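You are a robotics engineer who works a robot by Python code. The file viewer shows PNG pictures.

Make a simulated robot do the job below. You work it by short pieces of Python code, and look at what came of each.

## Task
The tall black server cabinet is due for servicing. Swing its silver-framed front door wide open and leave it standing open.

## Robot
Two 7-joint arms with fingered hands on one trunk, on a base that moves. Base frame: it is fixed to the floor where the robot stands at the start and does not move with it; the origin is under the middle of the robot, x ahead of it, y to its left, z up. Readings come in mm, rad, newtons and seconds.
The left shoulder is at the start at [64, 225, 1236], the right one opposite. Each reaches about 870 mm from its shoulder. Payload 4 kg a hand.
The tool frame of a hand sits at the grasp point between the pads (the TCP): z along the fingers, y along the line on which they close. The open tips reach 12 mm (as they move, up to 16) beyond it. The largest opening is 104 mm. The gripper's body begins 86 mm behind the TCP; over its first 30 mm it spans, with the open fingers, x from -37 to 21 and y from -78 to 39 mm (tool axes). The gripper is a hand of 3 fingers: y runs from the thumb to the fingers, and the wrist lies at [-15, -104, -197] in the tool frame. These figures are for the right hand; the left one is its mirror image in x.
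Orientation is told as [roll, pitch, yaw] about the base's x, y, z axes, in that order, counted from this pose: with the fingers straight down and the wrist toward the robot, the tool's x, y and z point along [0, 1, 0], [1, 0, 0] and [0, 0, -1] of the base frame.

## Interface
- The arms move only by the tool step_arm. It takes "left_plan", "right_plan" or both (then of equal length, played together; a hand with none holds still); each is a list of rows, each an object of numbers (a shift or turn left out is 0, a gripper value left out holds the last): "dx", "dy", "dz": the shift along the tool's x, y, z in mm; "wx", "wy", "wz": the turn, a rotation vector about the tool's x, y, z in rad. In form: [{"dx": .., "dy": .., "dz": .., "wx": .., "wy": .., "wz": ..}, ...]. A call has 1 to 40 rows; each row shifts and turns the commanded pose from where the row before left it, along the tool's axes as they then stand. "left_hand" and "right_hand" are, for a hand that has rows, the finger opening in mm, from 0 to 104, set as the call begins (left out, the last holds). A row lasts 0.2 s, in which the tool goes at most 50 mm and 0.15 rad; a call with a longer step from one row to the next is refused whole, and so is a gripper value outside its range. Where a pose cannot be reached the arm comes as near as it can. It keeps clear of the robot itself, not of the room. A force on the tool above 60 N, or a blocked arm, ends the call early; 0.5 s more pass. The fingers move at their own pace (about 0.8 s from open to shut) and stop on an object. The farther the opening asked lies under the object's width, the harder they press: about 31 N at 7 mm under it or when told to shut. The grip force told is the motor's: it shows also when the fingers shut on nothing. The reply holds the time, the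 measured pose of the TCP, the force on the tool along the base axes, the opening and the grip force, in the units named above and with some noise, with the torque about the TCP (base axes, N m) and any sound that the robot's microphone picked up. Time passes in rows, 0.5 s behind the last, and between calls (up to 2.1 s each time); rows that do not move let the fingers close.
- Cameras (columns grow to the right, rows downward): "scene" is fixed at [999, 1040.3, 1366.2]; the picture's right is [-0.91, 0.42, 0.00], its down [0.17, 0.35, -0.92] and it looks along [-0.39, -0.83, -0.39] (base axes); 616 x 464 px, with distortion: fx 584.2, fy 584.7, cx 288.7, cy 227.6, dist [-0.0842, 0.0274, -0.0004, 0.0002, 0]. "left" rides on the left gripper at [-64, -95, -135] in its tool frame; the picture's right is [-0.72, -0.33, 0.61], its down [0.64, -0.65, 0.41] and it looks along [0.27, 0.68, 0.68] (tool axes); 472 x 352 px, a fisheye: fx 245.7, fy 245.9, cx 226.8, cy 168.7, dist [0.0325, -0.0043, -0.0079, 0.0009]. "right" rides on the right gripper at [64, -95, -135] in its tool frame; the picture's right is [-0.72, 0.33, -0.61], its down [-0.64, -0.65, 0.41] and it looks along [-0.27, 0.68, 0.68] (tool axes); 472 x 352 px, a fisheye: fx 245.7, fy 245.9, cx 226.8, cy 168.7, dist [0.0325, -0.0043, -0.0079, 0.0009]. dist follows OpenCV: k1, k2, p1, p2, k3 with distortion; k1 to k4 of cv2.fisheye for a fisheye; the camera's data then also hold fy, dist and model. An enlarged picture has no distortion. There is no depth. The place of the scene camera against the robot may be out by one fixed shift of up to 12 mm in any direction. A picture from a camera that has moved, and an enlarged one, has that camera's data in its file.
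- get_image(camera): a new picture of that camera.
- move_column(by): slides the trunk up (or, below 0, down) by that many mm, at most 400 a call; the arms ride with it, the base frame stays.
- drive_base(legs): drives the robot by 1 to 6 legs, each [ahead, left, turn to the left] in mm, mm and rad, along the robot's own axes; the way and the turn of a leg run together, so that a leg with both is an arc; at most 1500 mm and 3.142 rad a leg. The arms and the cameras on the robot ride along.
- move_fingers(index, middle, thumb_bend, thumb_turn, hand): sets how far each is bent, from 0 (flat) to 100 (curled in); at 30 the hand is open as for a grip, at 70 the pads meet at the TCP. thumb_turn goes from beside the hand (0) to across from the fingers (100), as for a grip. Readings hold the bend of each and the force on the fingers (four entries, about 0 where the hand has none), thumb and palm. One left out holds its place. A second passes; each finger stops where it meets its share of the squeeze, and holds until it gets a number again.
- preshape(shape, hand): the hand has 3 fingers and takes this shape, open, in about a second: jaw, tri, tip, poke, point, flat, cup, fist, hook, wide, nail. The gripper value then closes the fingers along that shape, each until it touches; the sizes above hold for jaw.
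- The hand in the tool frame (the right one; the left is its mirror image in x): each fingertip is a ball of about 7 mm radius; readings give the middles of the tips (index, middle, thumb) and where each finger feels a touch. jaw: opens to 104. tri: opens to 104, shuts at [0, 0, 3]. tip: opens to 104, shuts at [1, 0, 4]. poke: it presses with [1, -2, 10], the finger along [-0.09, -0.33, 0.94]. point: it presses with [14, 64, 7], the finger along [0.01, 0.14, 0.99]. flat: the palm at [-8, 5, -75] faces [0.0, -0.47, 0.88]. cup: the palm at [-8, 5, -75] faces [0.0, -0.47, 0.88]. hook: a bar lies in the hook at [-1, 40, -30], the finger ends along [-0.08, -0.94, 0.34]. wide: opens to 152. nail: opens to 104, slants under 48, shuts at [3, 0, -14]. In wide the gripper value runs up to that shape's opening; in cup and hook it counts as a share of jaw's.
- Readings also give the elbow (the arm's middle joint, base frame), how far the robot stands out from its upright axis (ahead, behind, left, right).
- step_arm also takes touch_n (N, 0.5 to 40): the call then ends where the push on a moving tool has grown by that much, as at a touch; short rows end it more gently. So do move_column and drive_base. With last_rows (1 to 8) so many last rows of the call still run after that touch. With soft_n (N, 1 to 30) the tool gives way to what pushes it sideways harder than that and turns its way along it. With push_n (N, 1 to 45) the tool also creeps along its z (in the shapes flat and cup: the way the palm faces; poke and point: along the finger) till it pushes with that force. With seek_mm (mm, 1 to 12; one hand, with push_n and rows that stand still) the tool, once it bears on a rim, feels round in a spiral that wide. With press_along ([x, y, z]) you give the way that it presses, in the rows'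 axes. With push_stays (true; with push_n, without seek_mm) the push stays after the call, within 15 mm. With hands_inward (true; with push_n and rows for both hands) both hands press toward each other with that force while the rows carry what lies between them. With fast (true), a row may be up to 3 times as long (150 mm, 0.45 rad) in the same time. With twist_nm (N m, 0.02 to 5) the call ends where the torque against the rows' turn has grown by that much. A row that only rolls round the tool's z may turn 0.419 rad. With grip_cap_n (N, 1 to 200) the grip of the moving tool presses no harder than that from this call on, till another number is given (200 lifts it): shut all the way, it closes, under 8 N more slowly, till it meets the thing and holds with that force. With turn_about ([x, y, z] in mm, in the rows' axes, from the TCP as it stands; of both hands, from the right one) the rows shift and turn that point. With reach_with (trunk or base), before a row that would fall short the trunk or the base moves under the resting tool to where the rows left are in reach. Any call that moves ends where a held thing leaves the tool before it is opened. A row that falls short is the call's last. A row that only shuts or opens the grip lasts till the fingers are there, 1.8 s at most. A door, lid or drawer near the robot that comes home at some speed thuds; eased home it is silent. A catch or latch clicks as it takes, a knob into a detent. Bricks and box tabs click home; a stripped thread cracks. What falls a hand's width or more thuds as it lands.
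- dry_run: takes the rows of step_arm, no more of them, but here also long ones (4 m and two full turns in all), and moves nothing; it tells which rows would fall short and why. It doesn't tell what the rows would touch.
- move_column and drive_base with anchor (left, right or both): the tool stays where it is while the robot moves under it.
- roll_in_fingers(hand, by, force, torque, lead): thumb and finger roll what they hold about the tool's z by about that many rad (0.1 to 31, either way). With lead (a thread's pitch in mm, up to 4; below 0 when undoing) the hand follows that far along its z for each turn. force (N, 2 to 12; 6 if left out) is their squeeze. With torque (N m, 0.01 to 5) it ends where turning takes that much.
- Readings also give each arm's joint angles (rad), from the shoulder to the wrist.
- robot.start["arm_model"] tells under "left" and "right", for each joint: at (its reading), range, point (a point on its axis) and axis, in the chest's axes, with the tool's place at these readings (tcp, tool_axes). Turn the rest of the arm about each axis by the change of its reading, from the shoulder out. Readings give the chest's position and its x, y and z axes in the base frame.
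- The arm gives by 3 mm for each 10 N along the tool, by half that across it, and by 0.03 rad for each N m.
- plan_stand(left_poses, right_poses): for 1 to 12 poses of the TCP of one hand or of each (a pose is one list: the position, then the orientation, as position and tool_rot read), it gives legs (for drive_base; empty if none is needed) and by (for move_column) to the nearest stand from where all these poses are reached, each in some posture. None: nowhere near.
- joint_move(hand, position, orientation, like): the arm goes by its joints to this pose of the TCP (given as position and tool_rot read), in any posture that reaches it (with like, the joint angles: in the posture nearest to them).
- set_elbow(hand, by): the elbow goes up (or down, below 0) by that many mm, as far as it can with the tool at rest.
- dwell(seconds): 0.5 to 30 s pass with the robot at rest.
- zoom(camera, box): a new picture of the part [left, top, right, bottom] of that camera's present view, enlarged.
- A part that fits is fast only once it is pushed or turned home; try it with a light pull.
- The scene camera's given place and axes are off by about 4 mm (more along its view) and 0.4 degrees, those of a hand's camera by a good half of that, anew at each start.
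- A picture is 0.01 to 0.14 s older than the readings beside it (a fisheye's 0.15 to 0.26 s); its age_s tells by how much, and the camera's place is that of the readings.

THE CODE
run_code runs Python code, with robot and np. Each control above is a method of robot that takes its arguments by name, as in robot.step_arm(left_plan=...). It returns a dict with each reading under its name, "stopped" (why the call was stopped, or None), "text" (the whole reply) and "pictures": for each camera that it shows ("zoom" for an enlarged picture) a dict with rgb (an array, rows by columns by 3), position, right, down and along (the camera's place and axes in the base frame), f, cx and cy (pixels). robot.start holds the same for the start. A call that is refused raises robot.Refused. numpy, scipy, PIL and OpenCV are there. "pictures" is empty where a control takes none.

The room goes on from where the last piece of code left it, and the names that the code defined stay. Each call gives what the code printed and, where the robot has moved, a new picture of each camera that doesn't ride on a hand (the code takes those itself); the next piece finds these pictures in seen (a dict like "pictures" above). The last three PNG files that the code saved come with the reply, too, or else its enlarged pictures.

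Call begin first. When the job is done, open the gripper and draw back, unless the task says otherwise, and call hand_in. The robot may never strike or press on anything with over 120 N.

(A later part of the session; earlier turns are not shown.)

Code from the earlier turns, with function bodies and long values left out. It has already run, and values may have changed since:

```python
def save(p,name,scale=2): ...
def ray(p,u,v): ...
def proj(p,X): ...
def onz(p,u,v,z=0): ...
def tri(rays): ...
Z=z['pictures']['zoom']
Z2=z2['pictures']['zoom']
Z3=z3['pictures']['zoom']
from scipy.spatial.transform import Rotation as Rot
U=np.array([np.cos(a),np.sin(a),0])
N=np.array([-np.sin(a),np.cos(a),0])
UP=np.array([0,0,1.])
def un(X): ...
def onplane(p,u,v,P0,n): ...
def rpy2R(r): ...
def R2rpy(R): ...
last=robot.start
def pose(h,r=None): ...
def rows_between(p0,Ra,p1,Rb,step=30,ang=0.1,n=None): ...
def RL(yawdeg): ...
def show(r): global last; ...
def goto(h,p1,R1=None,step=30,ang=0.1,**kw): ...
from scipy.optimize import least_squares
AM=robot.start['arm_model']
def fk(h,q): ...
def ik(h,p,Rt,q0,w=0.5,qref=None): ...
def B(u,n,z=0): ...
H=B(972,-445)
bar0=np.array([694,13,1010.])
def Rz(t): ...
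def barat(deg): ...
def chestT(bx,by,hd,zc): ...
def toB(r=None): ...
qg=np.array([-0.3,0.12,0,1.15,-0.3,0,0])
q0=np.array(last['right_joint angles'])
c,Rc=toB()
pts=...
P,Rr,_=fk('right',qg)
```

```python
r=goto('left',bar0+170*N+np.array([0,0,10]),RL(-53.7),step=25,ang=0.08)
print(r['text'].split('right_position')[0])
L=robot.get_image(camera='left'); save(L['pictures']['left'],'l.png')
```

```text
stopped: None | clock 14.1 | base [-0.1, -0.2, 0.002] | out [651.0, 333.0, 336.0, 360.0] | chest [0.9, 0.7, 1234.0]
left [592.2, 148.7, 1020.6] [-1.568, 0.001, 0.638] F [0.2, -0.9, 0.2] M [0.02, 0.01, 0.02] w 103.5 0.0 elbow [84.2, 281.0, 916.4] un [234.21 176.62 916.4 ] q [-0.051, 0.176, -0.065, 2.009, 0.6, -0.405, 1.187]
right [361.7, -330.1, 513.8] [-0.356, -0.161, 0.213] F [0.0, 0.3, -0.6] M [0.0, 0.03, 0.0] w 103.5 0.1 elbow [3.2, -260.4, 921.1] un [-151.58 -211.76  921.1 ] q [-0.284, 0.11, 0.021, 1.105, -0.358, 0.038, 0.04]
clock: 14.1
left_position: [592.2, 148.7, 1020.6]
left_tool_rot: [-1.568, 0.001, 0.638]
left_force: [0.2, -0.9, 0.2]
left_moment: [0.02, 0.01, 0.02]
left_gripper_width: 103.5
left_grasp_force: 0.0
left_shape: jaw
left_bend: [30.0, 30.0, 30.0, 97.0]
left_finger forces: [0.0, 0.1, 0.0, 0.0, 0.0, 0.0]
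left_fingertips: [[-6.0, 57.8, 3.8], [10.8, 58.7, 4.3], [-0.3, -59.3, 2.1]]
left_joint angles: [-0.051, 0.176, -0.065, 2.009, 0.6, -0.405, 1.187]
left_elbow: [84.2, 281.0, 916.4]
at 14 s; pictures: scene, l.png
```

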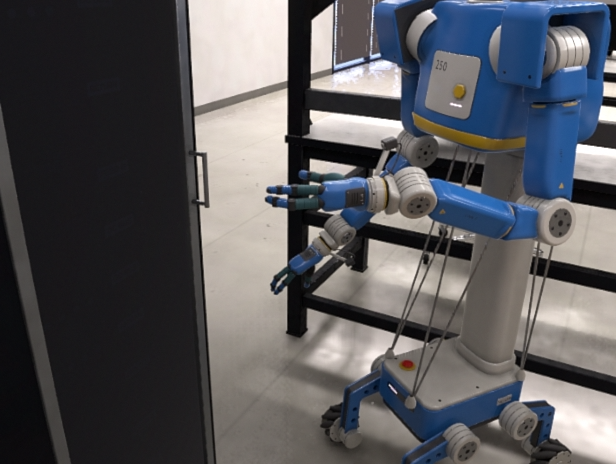

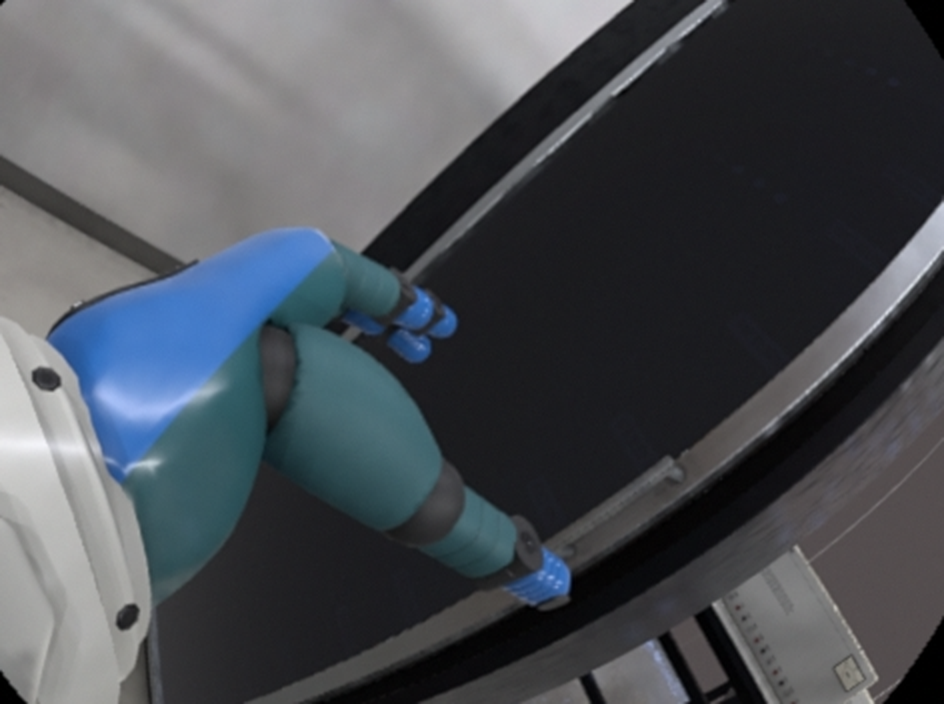

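```python
r=show(robot.drive_base(legs=[[60,70,0]],anchor='left'))
L=robot.get_image(camera='left'); pl=L['pictures']['left']
print(proj(pl,[694,13,1065]),proj(pl,[694,13,955]))
za=robot.zoom(camera='left',box=[260,205,360,305])['pictures']['zoom']; save(za,'z1.png',2)
print(2*proj(za,[694,13,1065]),2*proj(za,[694,13,955]))
r=goto('left',bar0+70*N,RL(-53.7),step=20,left_hand=70)
zb_full=robot.get_image(camera='left')['pictures']['left']; save(zb_full,'l.png')
c=proj(zb_full,bar0); print(c)
zb=robot.zoom(camera='left',box=[int(c[0]-75),int(c[1]-75),int(c[0]+75),int(c[1]+75)])['pictures']['zoom']; save(zb,'z2.png',2)
print(2*proj(zb,[694,13,1065]),2*proj(zb,[694,13,955]))
```

```text
stopped: None | clock 16.5 | base [60.2, 74.3, -0.005] | out [591.0, 340.0, 303.0, 360.0] | chest [61.7, 72.7, 1234.4]
left [592.7, 150.8, 1021.0] [-1.571, 0.002, 0.637] F [0.1, 0.1, -0.4] M [0.0, 0.02, -0.02] w 103.5 0.0 elbow [81.9, 277.4, 916.2] un [230.23 175.08 916.2 ] q [-0.237, -0.031, -0.204, 2.168, 0.405, -0.422, 1.127]
right [419.8, -257.8, 514.4] [-0.359, -0.159, 0.211] F [0.2, -0.2, -0.4] M [-0.01, 0.0, -0.03] w 103.5 0.0 elbow [64.1, -187.1, 921.3] un [ -59.11 -188.74  921.3 ] q [-0.284, 0.108, 0.021, 1.105, -0.358, 0.038, 0.038]
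[342.58 229.75] [274.19 277.46]
[671.67 216.27] [126.42 577.3 ]
stopped: None | clock 18.1 | base [60.1, 74.0, -0.005] | out [640.0, 340.0, 303.0, 361.0] | chest [60.9, 69.4, 1233.9]
left [650.1, 66.5, 1009.5] [-1.571, 0.0, 0.637] F [0.4, -0.1, 0.2] M [-0.01, 0.02, 0.0] w 71.4 0.1 elbow [149.4, 252.7, 919.0] un [270.01 115.21 919.  ] q [-0.026, -0.103, -0.325, 1.904, -0.086, -0.34, 1.545]
right [418.5, -259.8, 513.1] [-0.356, -0.16, 0.211] F [-0.4, -0.2, 0.1] M [0.02, 0.02, 0.0] w 103.5 0.1 elbow [64.1, -187.1, 921.3] un [ -59.11 -188.74  921.3 ] q [-0.284, 0.108, 0.021, 1.103, -0.358, 0.038, 0.038]
[277.63 231.83]
[683.56 217.83] [188.56 581.48]
at 18 s; pictures: scene, z1.png, l.png, z2.png
```

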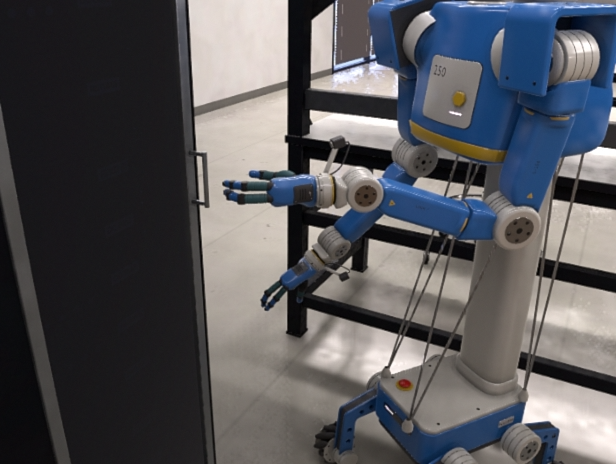

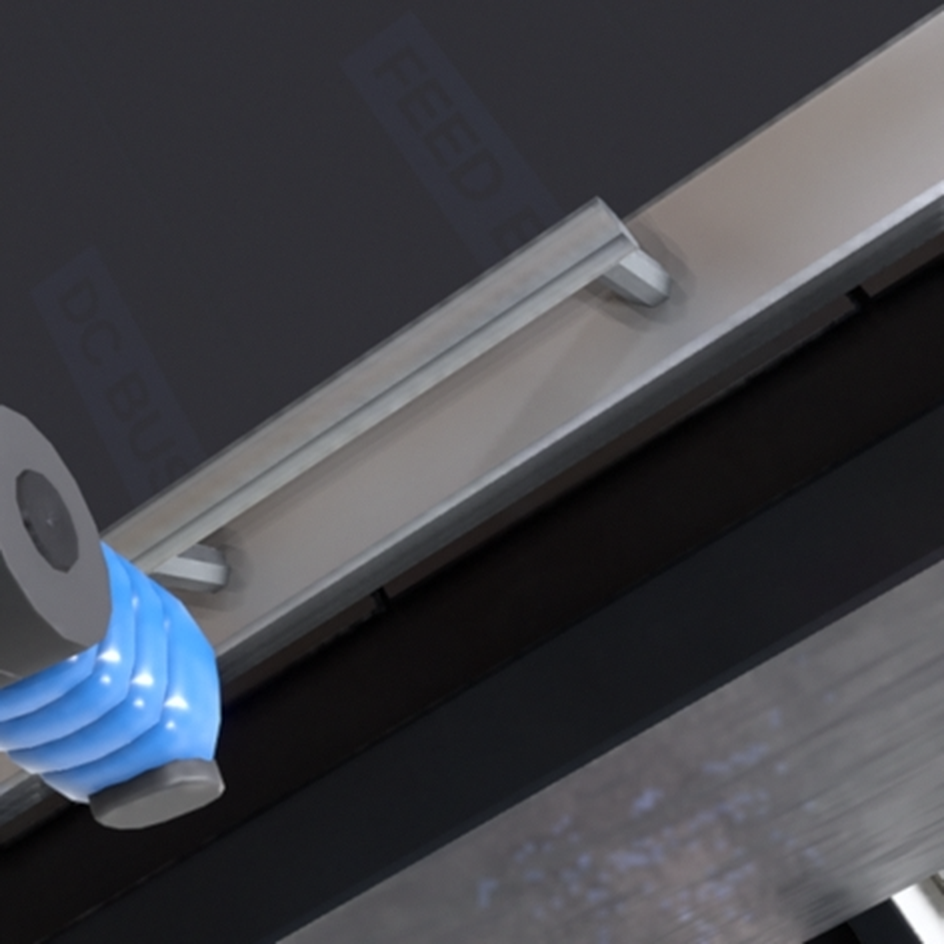

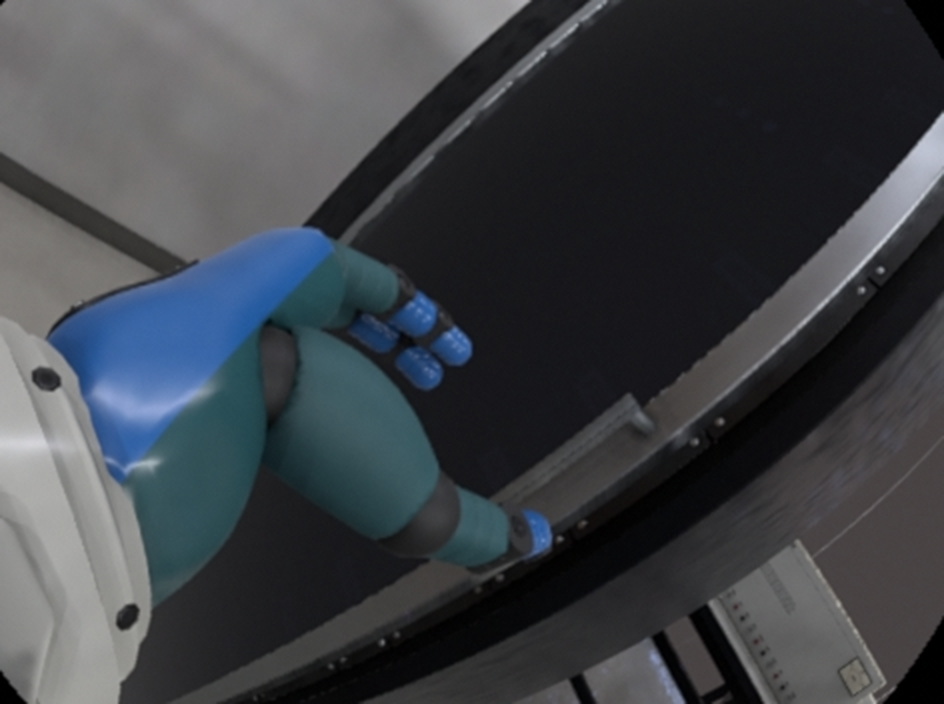

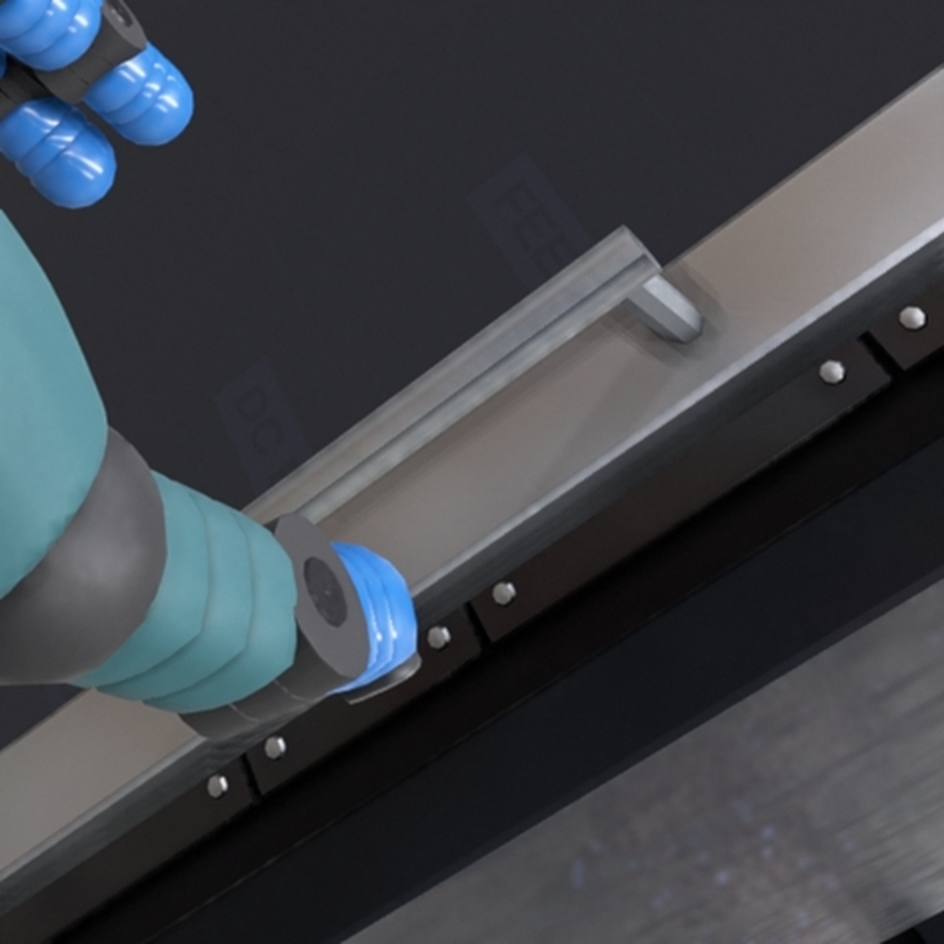

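```python
for nm,rs in dict(top_hand=[ray(za,619/2,222/2),ray(zb,644/2,248/2),ray(Z2,159,66)],top_all=[ray(za,619/2,222/2),ray(zb,644/2,248/2),ray(Z2,159,66),ray(Z,328,102),ray(Z3,250,188)],top_s=[ray(za,619/2,222/2),ray(zb,644/2,248/2),ray(Z,328,102)],top_r=[ray(za,619/2,222/2),ray(zb,644/2,248/2),ray(Z3,250,188)],
   post=[ray(za,655/2,288/2),ray(zb,688/2,326/2),ray(Z,260,104),ray(Z2,169,47)],post2=[ray(za,215/2,568/2),ray(Z,275,329),ray(Z2,179,140)]).items():
    X,e=tri(rs); print(nm,X,un(X),np.round(e,1))
print(un(last['left_position']))
sc=robot.zoom(camera='scene',box=[170,135,290,225])['pictures']['zoom']; save(sc,'z1.png',2)
p,Rl=pose('left')
for t in last['left_fingertips']: print(2*proj(sc,p+Rl@np.array(t)), 2*proj(zb,p+Rl@np.array(t)))
```

```text
top_hand [ 698.98   11.6  1057.08] [ 570.2  -404.46 1057.08] [1.8 1.3 0.6]
top_all [ 695.76   12.49 1060.82] [ 568.13 -401.84 1060.82] [3.9 3.8 2.6 8.2 1.7]
top_s [ 695.76   12.63 1061.29] [ 568.21 -401.72 1061.29] [4.2 4.3 7.8]
top_r [ 700.35   10.02 1057.05] [ 570.36 -406.54 1057.05] [2.2 0.6 1.7]
post [ 715.8   -15.28 1055.3 ] [ 567.83 -436.08 1055.3 ] [3.2 3.7 8.2 2.1]
post2 [715.01 -12.92 960.01] [ 568.6  -433.71  960.01] [2.5 5.5 3.6]
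[ 563.3  -331.27 1009.5 ]
[549.21 567.88] [138.93  93.24]
[552.52 660.92] [ 63.35 165.79]
[809.93 468.52] [337.8  627.08]
at 18 s; pictures: z1.png
```

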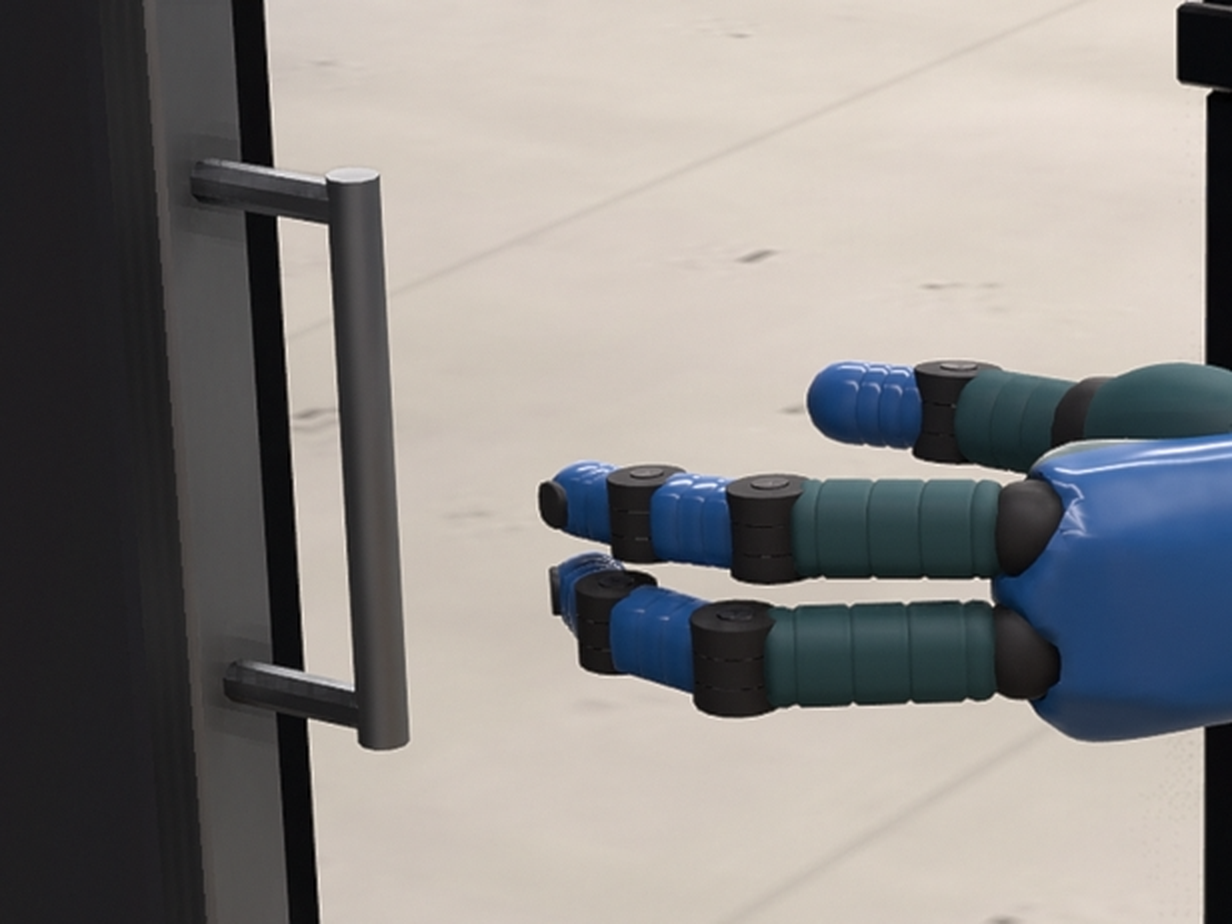

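```python
bar0=B(570,-406,1002)
r=goto('left',bar0+25*N,RL(-53.7),step=15,left_hand=55)
r=goto('left',bar0-6*N,RL(-53.7),step=6,touch_n=5)
sc=robot.zoom(camera='scene',box=[170,135,290,225])['pictures']['zoom']; save(sc,'z1.png',2)
pl=robot.get_image(camera='left')['pictures']['left']
c=proj(pl,bar0)
zb=robot.zoom(camera='left',box=[int(c[0]-75),int(c[1]-75),int(c[0]+75),int(c[1]+75)])['pictures']['zoom']; save(zb,'z2.png',2)
print(last['left_fingertips'],last['left_finger forces'])
```

```text
stopped: None | clock 19.6 | base [60.1, 74.1, -0.005] | out [670.0, 340.0, 303.0, 361.0] | chest [60.5, 69.3, 1233.5]
left [685.1, 32.3, 1003.1] [-1.569, -0.001, 0.628] F [-0.2, -0.7, -0.6] M [0.0, -0.02, -0.01] w 53.6 0.1 elbow [194.6, 248.2, 924.5] un [303.77  84.83 924.5 ] q [0.113, -0.106, -0.353, 1.737, -0.328, -0.314, 1.822]
right [418.3, -259.8, 513.3] [-0.356, -0.16, 0.211] F [-1.5, 0.0, -0.5] M [0.0, 0.01, 0.0] w 103.5 0.0 elbow [64.1, -187.1, 921.3] un [ -59.11 -188.74  921.3 ] q [-0.286, 0.11, 0.021, 1.107, -0.358, 0.037, 0.04]
stopped: None | clock 21.3 | base [60.1, 74.1, -0.005] | out [689.0, 340.0, 303.0, 361.0] | chest [61.2, 69.2, 1234.1]
left [703.8, 4.6, 1001.7] [-1.567, -0.001, 0.636] F [0.2, 0.0, -0.4] M [-0.02, 0.01, -0.02] w 53.6 0.1 elbow [213.4, 236.2, 929.5] un [311.82  64.02 929.5 ] q [0.194, -0.136, -0.375, 1.623, -0.562, -0.309, 2.056]
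right [418.6, -259.8, 513.1] [-0.356, -0.16, 0.211] F [0.1, -0.4, -0.5] M [0.01, 0.0, 0.03] w 103.5 0.0 elbow [64.1, -187.1, 921.3] un [ -59.11 -188.74  921.3 ] q [-0.284, 0.108, 0.023, 1.103, -0.358, 0.04, 0.038]
[[-6.1, 34.7, 4.1], [11.6, 33.6, 4.0], [0.4, -35.0, 2.0]] [0.1, 0.1, 0.1, 0.0, 0.0, 0.1]
at 21 s; pictures: scene, z1.png, z2.png
```

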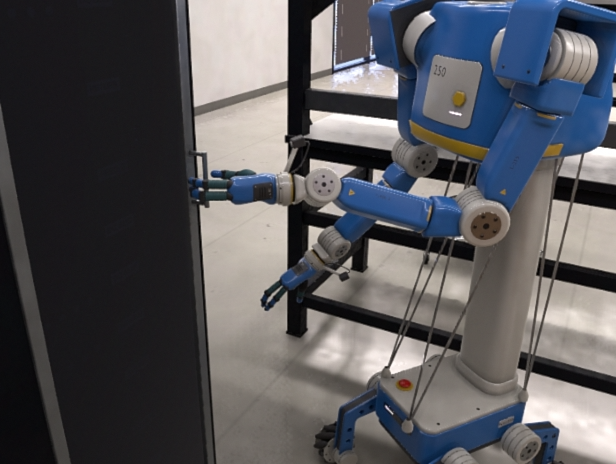

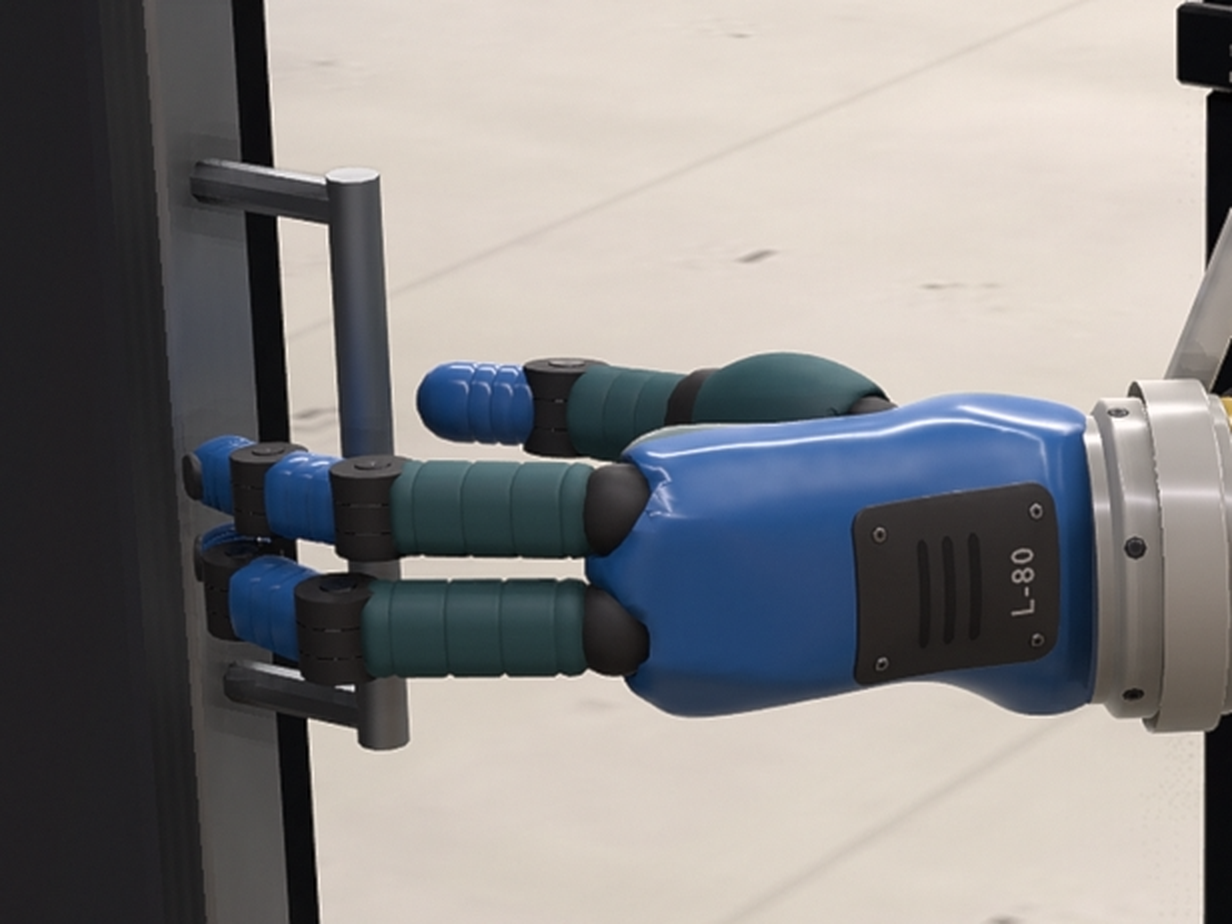

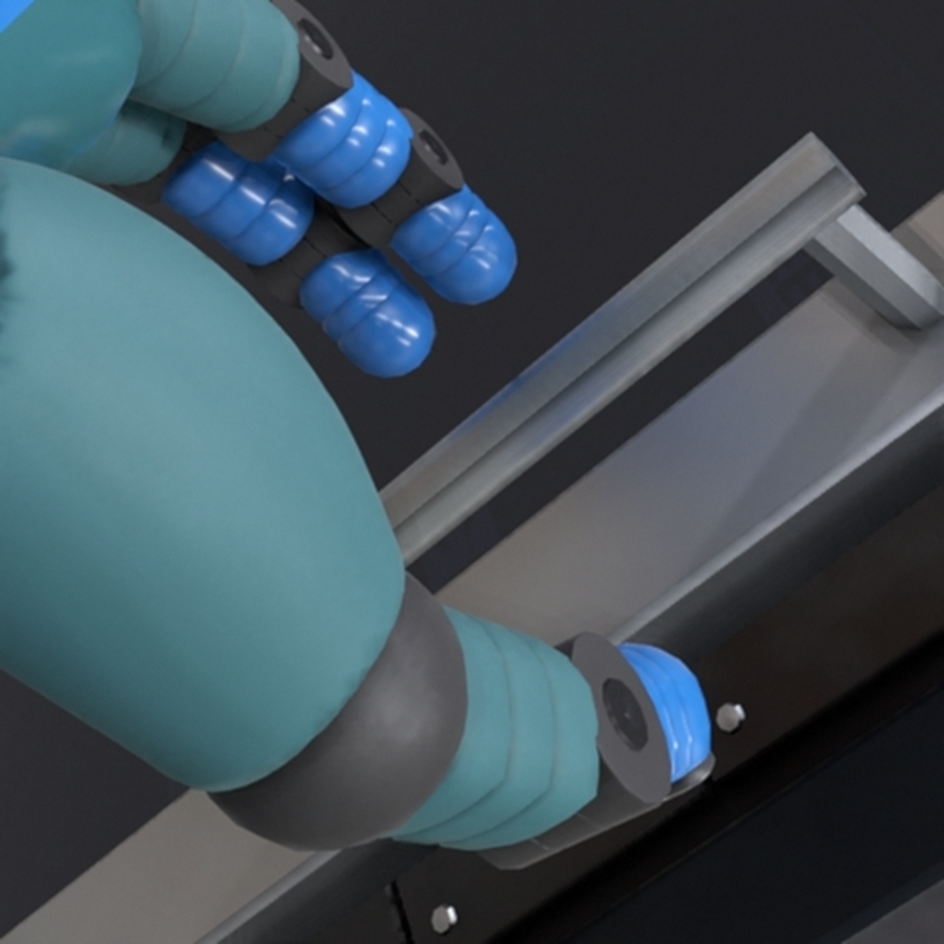

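```python
print(un(tri([ray(zb,838/2,163/2),ray(za,619/2,222/2),ray(sc,(353-35)/2,(176+67)/2)])[0]))
r=show(robot.step_arm(left_plan=[dict(dz=3,dx=-2)],touch_n=5))
r=show(robot.step_arm(left_plan=[{} for _ in range(6)],left_hand=0))
print(last['left_fingertips'],last['left_finger forces'],last['left_bend'])
sc=robot.zoom(camera='scene',box=[170,135,290,225])['pictures']['zoom']; save(sc,'z1.png',2)
zb=robot.zoom(camera='left',box=[int(c[0]-75),int(c[1]-75),int(c[0]+75),int(c[1]+75)])['pictures']['zoom']; save(zb,'z2.png',2)
print(r['text'].split('right_position')[0])
```

```text
[ 571.46 -408.62 1056.75]
stopped: None | clock 22.0 | base [60.1, 74.1, -0.005] | out [690.0, 340.0, 303.0, 361.0] | chest [61.1, 69.3, 1233.7]
left [705.3, 2.8, 1003.8] [-1.567, 0.001, 0.633] F [0.3, 0.3, -0.5] M [-0.01, -0.02, -0.02] w 53.6 0.2 elbow [217.2, 241.6, 930.2] un [318.08  66.13 930.2 ] q [0.206, -0.124, -0.387, 1.623, -0.583, -0.326, 2.096]
right [418.6, -259.6, 513.1] [-0.356, -0.16, 0.211] F [-0.1, -0.1, 0.2] M [-0.04, 0.0, -0.02] w 103.5 0.0 elbow [64.1, -187.1, 921.3] un [ -59.11 -188.74  921.3 ] q [-0.284, 0.108, 0.021, 1.107, -0.358, 0.038, 0.04]
stopped: None | clock 25.4 | base [60.1, 74.0, -0.005] | out [670.0, 340.0, 303.0, 361.0] | chest [61.4, 68.8, 1234.2]
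left [705.7, 0.8, 1003.1] [-1.568, 0.003, 0.633] F [2.1, -2.4, 0.4] M [-0.1, 0.06, -0.03] w 0.2 30.7 elbow [220.2, 239.0, 932.2] un [318.96  62.26 932.2 ] q [0.209, -0.126, -0.387, 1.621, -0.583, -0.326, 2.096]
right [418.7, -260.1, 512.8] [-0.354, -0.16, 0.211] F [0.5, -0.6, -0.4] M [-0.02, -0.01, -0.02] w 103.5 0.1 elbow [64.1, -187.1, 921.3] un [ -59.11 -188.74  921.3 ] q [-0.286, 0.108, 0.021, 1.107, -0.358, 0.038, 0.038]
[[-6.3, 5.1, 4.6], [11.8, 2.2, 0.9], [0.0, -2.0, 0.9]] [5.2, 0.1, 0.0, 0.0, 26.7, 0.0] [70.0, 72.0, 72.0, 100.0]
clock: 25.4
left_position: [705.7, 0.8, 1003.1]
left_tool_rot: [-1.568, 0.003, 0.633]
left_force: [2.1, -2.4, 0.4]
left_mean force: [0.84, -0.63, 0.15]
left_moment: [-0.1, 0.06, -0.03]
left_gripper_width: 0.2
left_grasp_force: 30.7
left_shape: jaw
left_bend: [70.0, 72.0, 72.0, 100.0]
left_finger forces: [5.2, 0.1, 0.0, 0.0, 26.7, 0.0]
left_fingertips: [[-6.3, 5.1, 4.6], [11.8, 2.2, 0.9], [0.0, -2.0, 0.9]]
left_touch: [[-7.7, 7.7, -10.4], -, [-0.9, 0.3, -4.2]]
left_joint angles: [0.209, -0.126, -0.387, 1.621, -0.583, -0.326, 2.096]
left_elbow: [220.2, 239.0, 932.2]
at 25 s; pictures: scene, z1.png, z2.png
```

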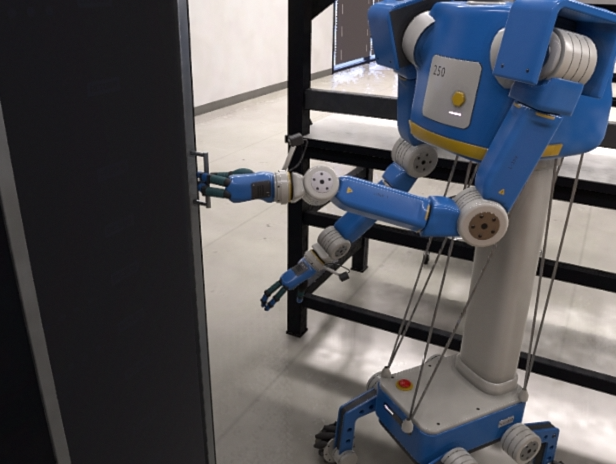

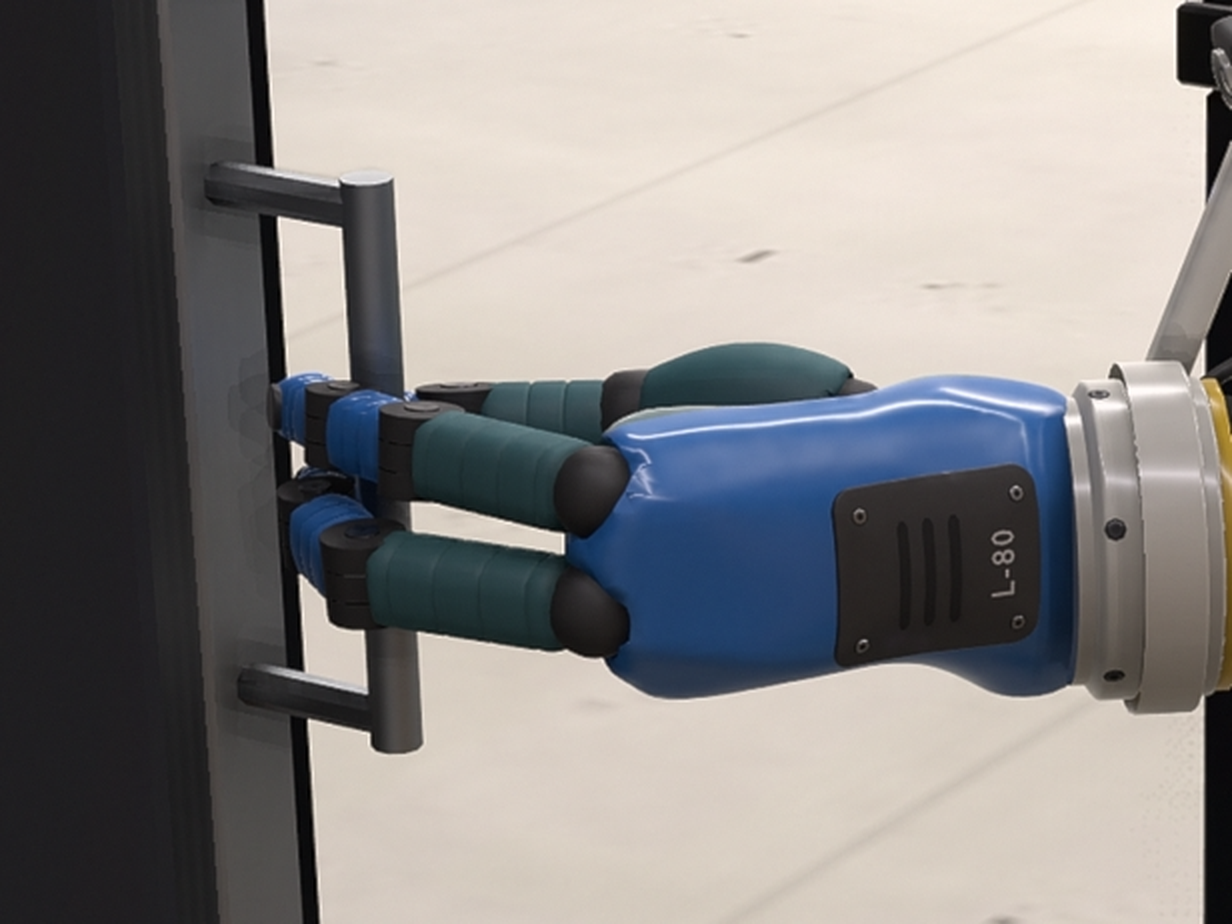

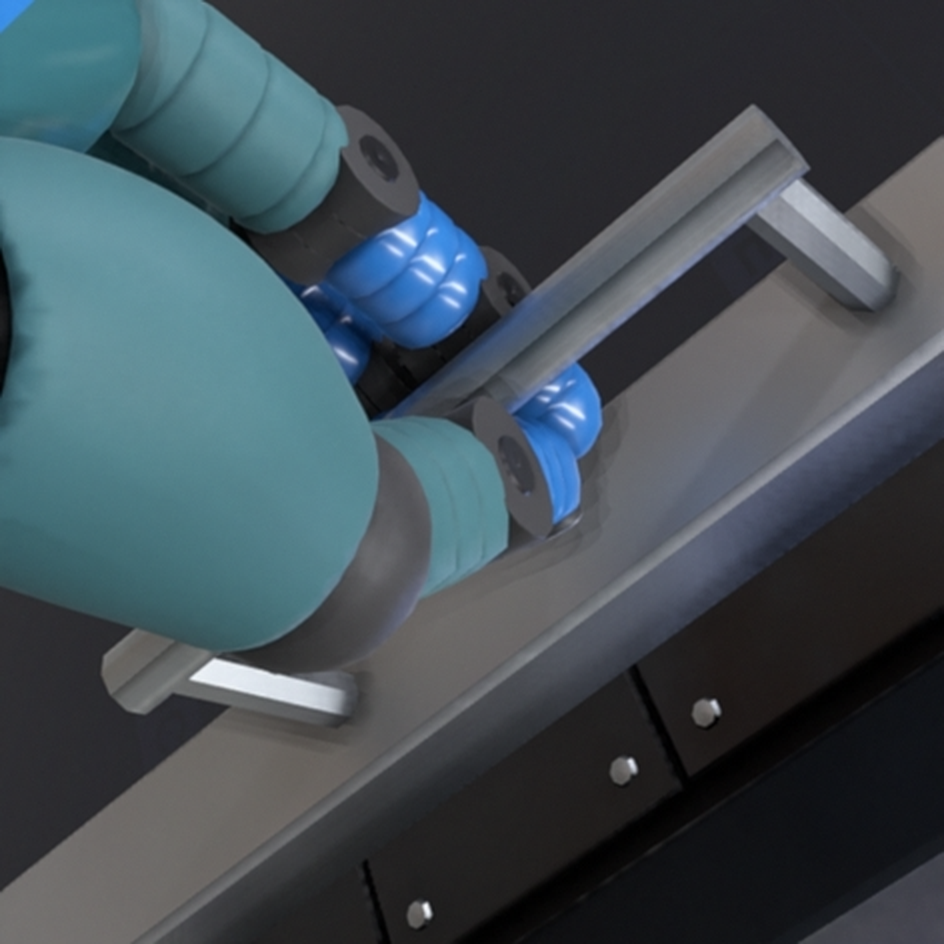

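```python
H=B(975,-447)
def arc_rows(h,deg,n,turn=1.0,Hh=None):
    Hh=H if Hh is None else Hh
    p,R=pose(h); rows=[]; p0=p.copy(); Rs=R.copy()
    for i in range(1,n+1):
        t=-np.radians(deg)*i/n
        p1=Hh+Rz(t)@(p0-Hh); R1=Rz(t*turn)@Rs
        rows+=rows_between(p,R,p1,R1,n=1); p,R=p1,R1
    return rows
track=[pose('left')[0]]
def ang():
    a0=(track[0]-H); a1=pose('left')[0]-H
    return np.degrees(np.arctan2(a0[1],a0[0])-np.arctan2(a1[1],a1[0]))%360, np.linalg.norm(a1[:2]),np.linalg.norm(a0[:2])
def rep(r):
    show(r); p,R=pose('left'); print('toolF',R.T@np.array(r['left_force']),'fingers',r['left_finger forces'],r.get('left_touch'),'ang',ang(),un(p)); 
    for l in r['text'].split('\n'):
        if l.split(':')[0] not in r: print('  >>',l)
    return r
r=rep(robot.step_arm(left_plan=arc_rows('left',10,12)+[{},{}],soft_n=6)); track.append(pose('left')[0])
pl=robot.get_image(camera='left')['pictures']['left']; save(pl,'l.png')
```

```text
stopped: None | clock 28.4 | base [60.0, 74.0, -0.005] | out [642.0, 340.0, 370.0, 361.0] | chest [58.8, 68.6, 1234.4]
left [670.8, 63.7, 1003.1] [-1.577, -0.001, 0.462] F [-4.0, -1.6, 0.1] M [-0.03, 0.05, 0.09] w 0.2 30.9 elbow [225.6, 370.1, 934.6] un [400.92 164.72 934.6 ] q [0.204, 0.291, -0.496, 1.799, -0.209, -0.288, 2.129]
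right [418.2, -259.7, 513.5] [-0.356, -0.16, 0.211] F [-0.1, -0.4, 0.3] M [0.02, -0.01, 0.0] w 103.5 0.0 elbow [64.1, -187.1, 921.3] un [ -59.11 -188.74  921.3 ] q [-0.284, 0.11, 0.021, 1.105, -0.358, 0.038, 0.04]
toolF [-0.11 -4.29 -0.35] fingers [8.3, 0.0, 0.1, 0.0, 31.5, 0.1] [[-8.3, 7.0, -11.2], None, [0.2, -0.5, -4.4]] ang (np.float64(10.105468486039035), np.float64(409.3815397482643), np.float64(406.88003535814374)) [ 578.33 -345.78 1003.1 ]
at 28 s; pictures: scene, l.png
```

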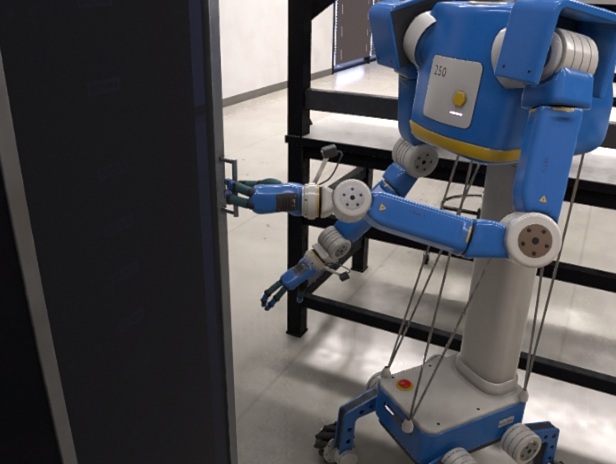

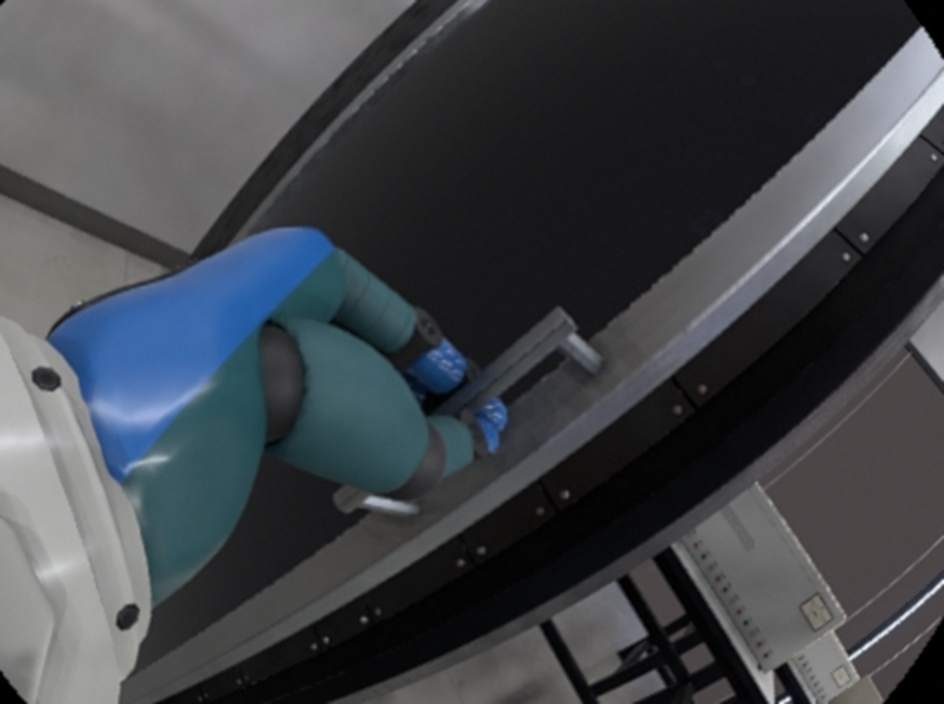

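```python
H=B(975,-435)
for k in range(2):
    r=rep(robot.step_arm(left_plan=arc_rows('left',15,16)+[{},{}],soft_n=5)); track.append(pose('left')[0])
    if r['stopped']: break
pl=robot.get_image(camera='left')['pictures']['left']; save(pl,'l.png')
```

```text
stopped: None | clock 32.2 | base [60.1, 74.1, -0.005] | out [613.0, 340.0, 521.0, 360.0] | chest [59.2, 70.8, 1234.2]
left [634.6, 166.2, 1003.6] [-1.572, 0.007, 0.261] F [-5.2, -1.1, 1.5] M [-0.02, 0.1, 0.04] w 0.2 30.7 elbow [218.0, 509.6, 1011.4] un [ 477.38  281.64 1011.4 ] q [0.209, 0.799, -0.564, 1.868, 0.113, 0.0, 2.244]
right [419.7, -257.9, 514.7] [-0.358, -0.16, 0.211] F [-0.2, -0.1, -0.2] M [-0.01, 0.01, -0.03] w 103.5 0.0 elbow [64.1, -187.1, 921.3] un [ -59.11 -188.74  921.3 ] q [-0.284, 0.11, 0.021, 1.105, -0.358, 0.038, 0.04]
toolF [-1.46 -5.32 -0.28] fingers [7.7, 0.1, 0.0, 0.0, 0.0, 0.0] [[-7.8, 6.6, -12.9], None, None] ang (np.float64(25.36848255984887), np.float64(413.1497445853322), np.float64(406.17569862894527)) [ 609.83 -241.75 1003.6 ]
stopped: None | clock 36.1 | base [60.1, 74.1, -0.005] | out [606.0, 340.0, 579.0, 360.0] | chest [58.3, 71.1, 1233.8]
left [622.0, 274.2, 1004.8] [-1.567, 0.003, 0.088] F [-5.3, -0.3, 0.4] M [-0.01, -0.01, 0.11] w 0.2 31.1 elbow [220.4, 572.5, 1102.4] un [ 516.55  330.91 1102.4 ] q [0.286, 1.147, -0.689, 1.688, 0.211, 0.468, 2.41]
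right [419.6, -257.6, 515.0] [-0.358, -0.16, 0.211] F [0.1, -0.6, -0.4] M [-0.01, -0.01, 0.01] w 103.5 0.1 elbow [64.1, -187.1, 921.3] un [ -59.11 -188.74  921.3 ] q [-0.284, 0.11, 0.021, 1.105, -0.358, 0.038, 0.04]
toolF [-0.38 -5.31 -0.17] fingers [1.0, 0.0, 0.1, 0.1, 2.5, 0.0] [[-7.8, 5.7, -16.9], None, [0.0, -3.4, -19.1]] ang (np.float64(40.22116919284173), np.float64(423.98243331147955), np.float64(406.17569862894527)) [ 663.62 -147.25 1004.8 ]
at 36 s; pictures: scene, l.png
```

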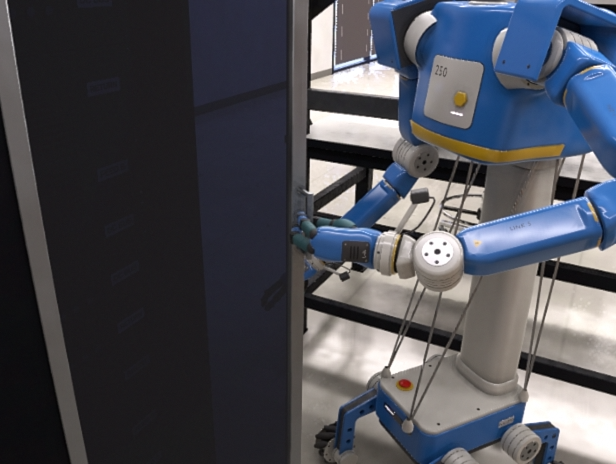

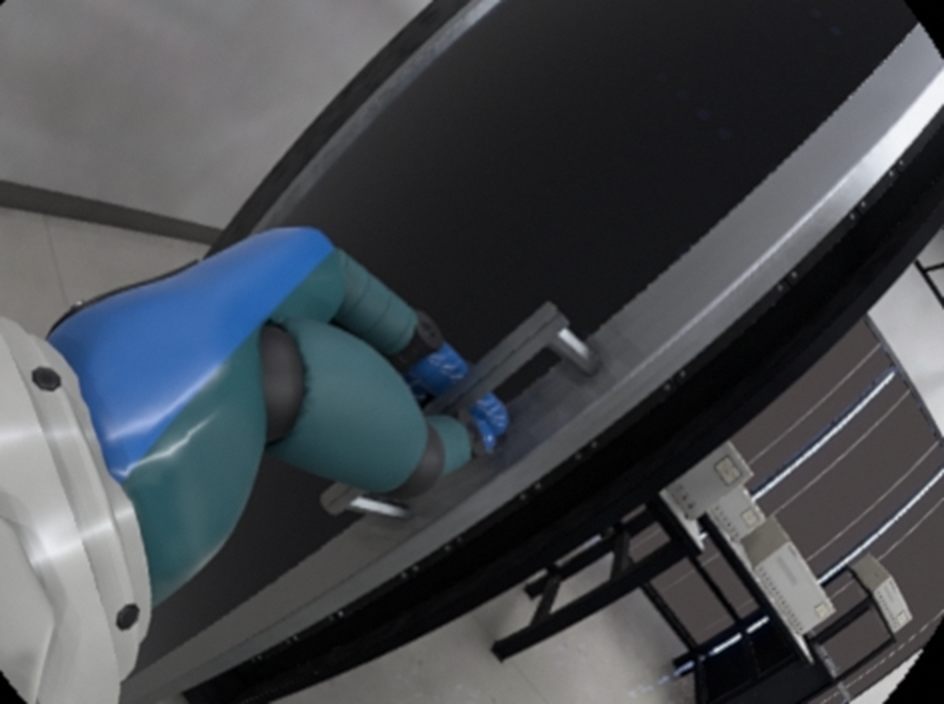

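```python
T=np.array([un(t) for t in track])[:,:2]; print(T)
T2=T.copy(); T2[0]+= [-2.0,0]
def fit(T):
    s=least_squares(lambda x: np.hypot(T[:,0]-x[0],T[:,1]-x[1])-x[2],[1100,-470,540]); return s.x,s.fun
print(fit(T),fit(T2))
zz=robot.zoom(camera='left',box=[20,200,220,352])['pictures']['zoom']; save(zz,'z1.png',2)
pr=robot.get_image(camera='right')['pictures']['right']; save(pr,'r.png')
save(seen['scene'],'s.png')
```

```text
[[ 569.22 -417.14]
 [ 578.33 -345.78]
 [ 609.83 -241.75]
 [ 663.62 -147.25]]
(array([1075.07, -442.19,  506.33]), array([ 0.14, -0.32,  0.25, -0.08])) (array([1103.48, -455.4 ,  537.27]), array([ 0.36, -0.79,  0.63, -0.2 ]))
at 36 s; pictures: z1.png, r.png, s.png
```

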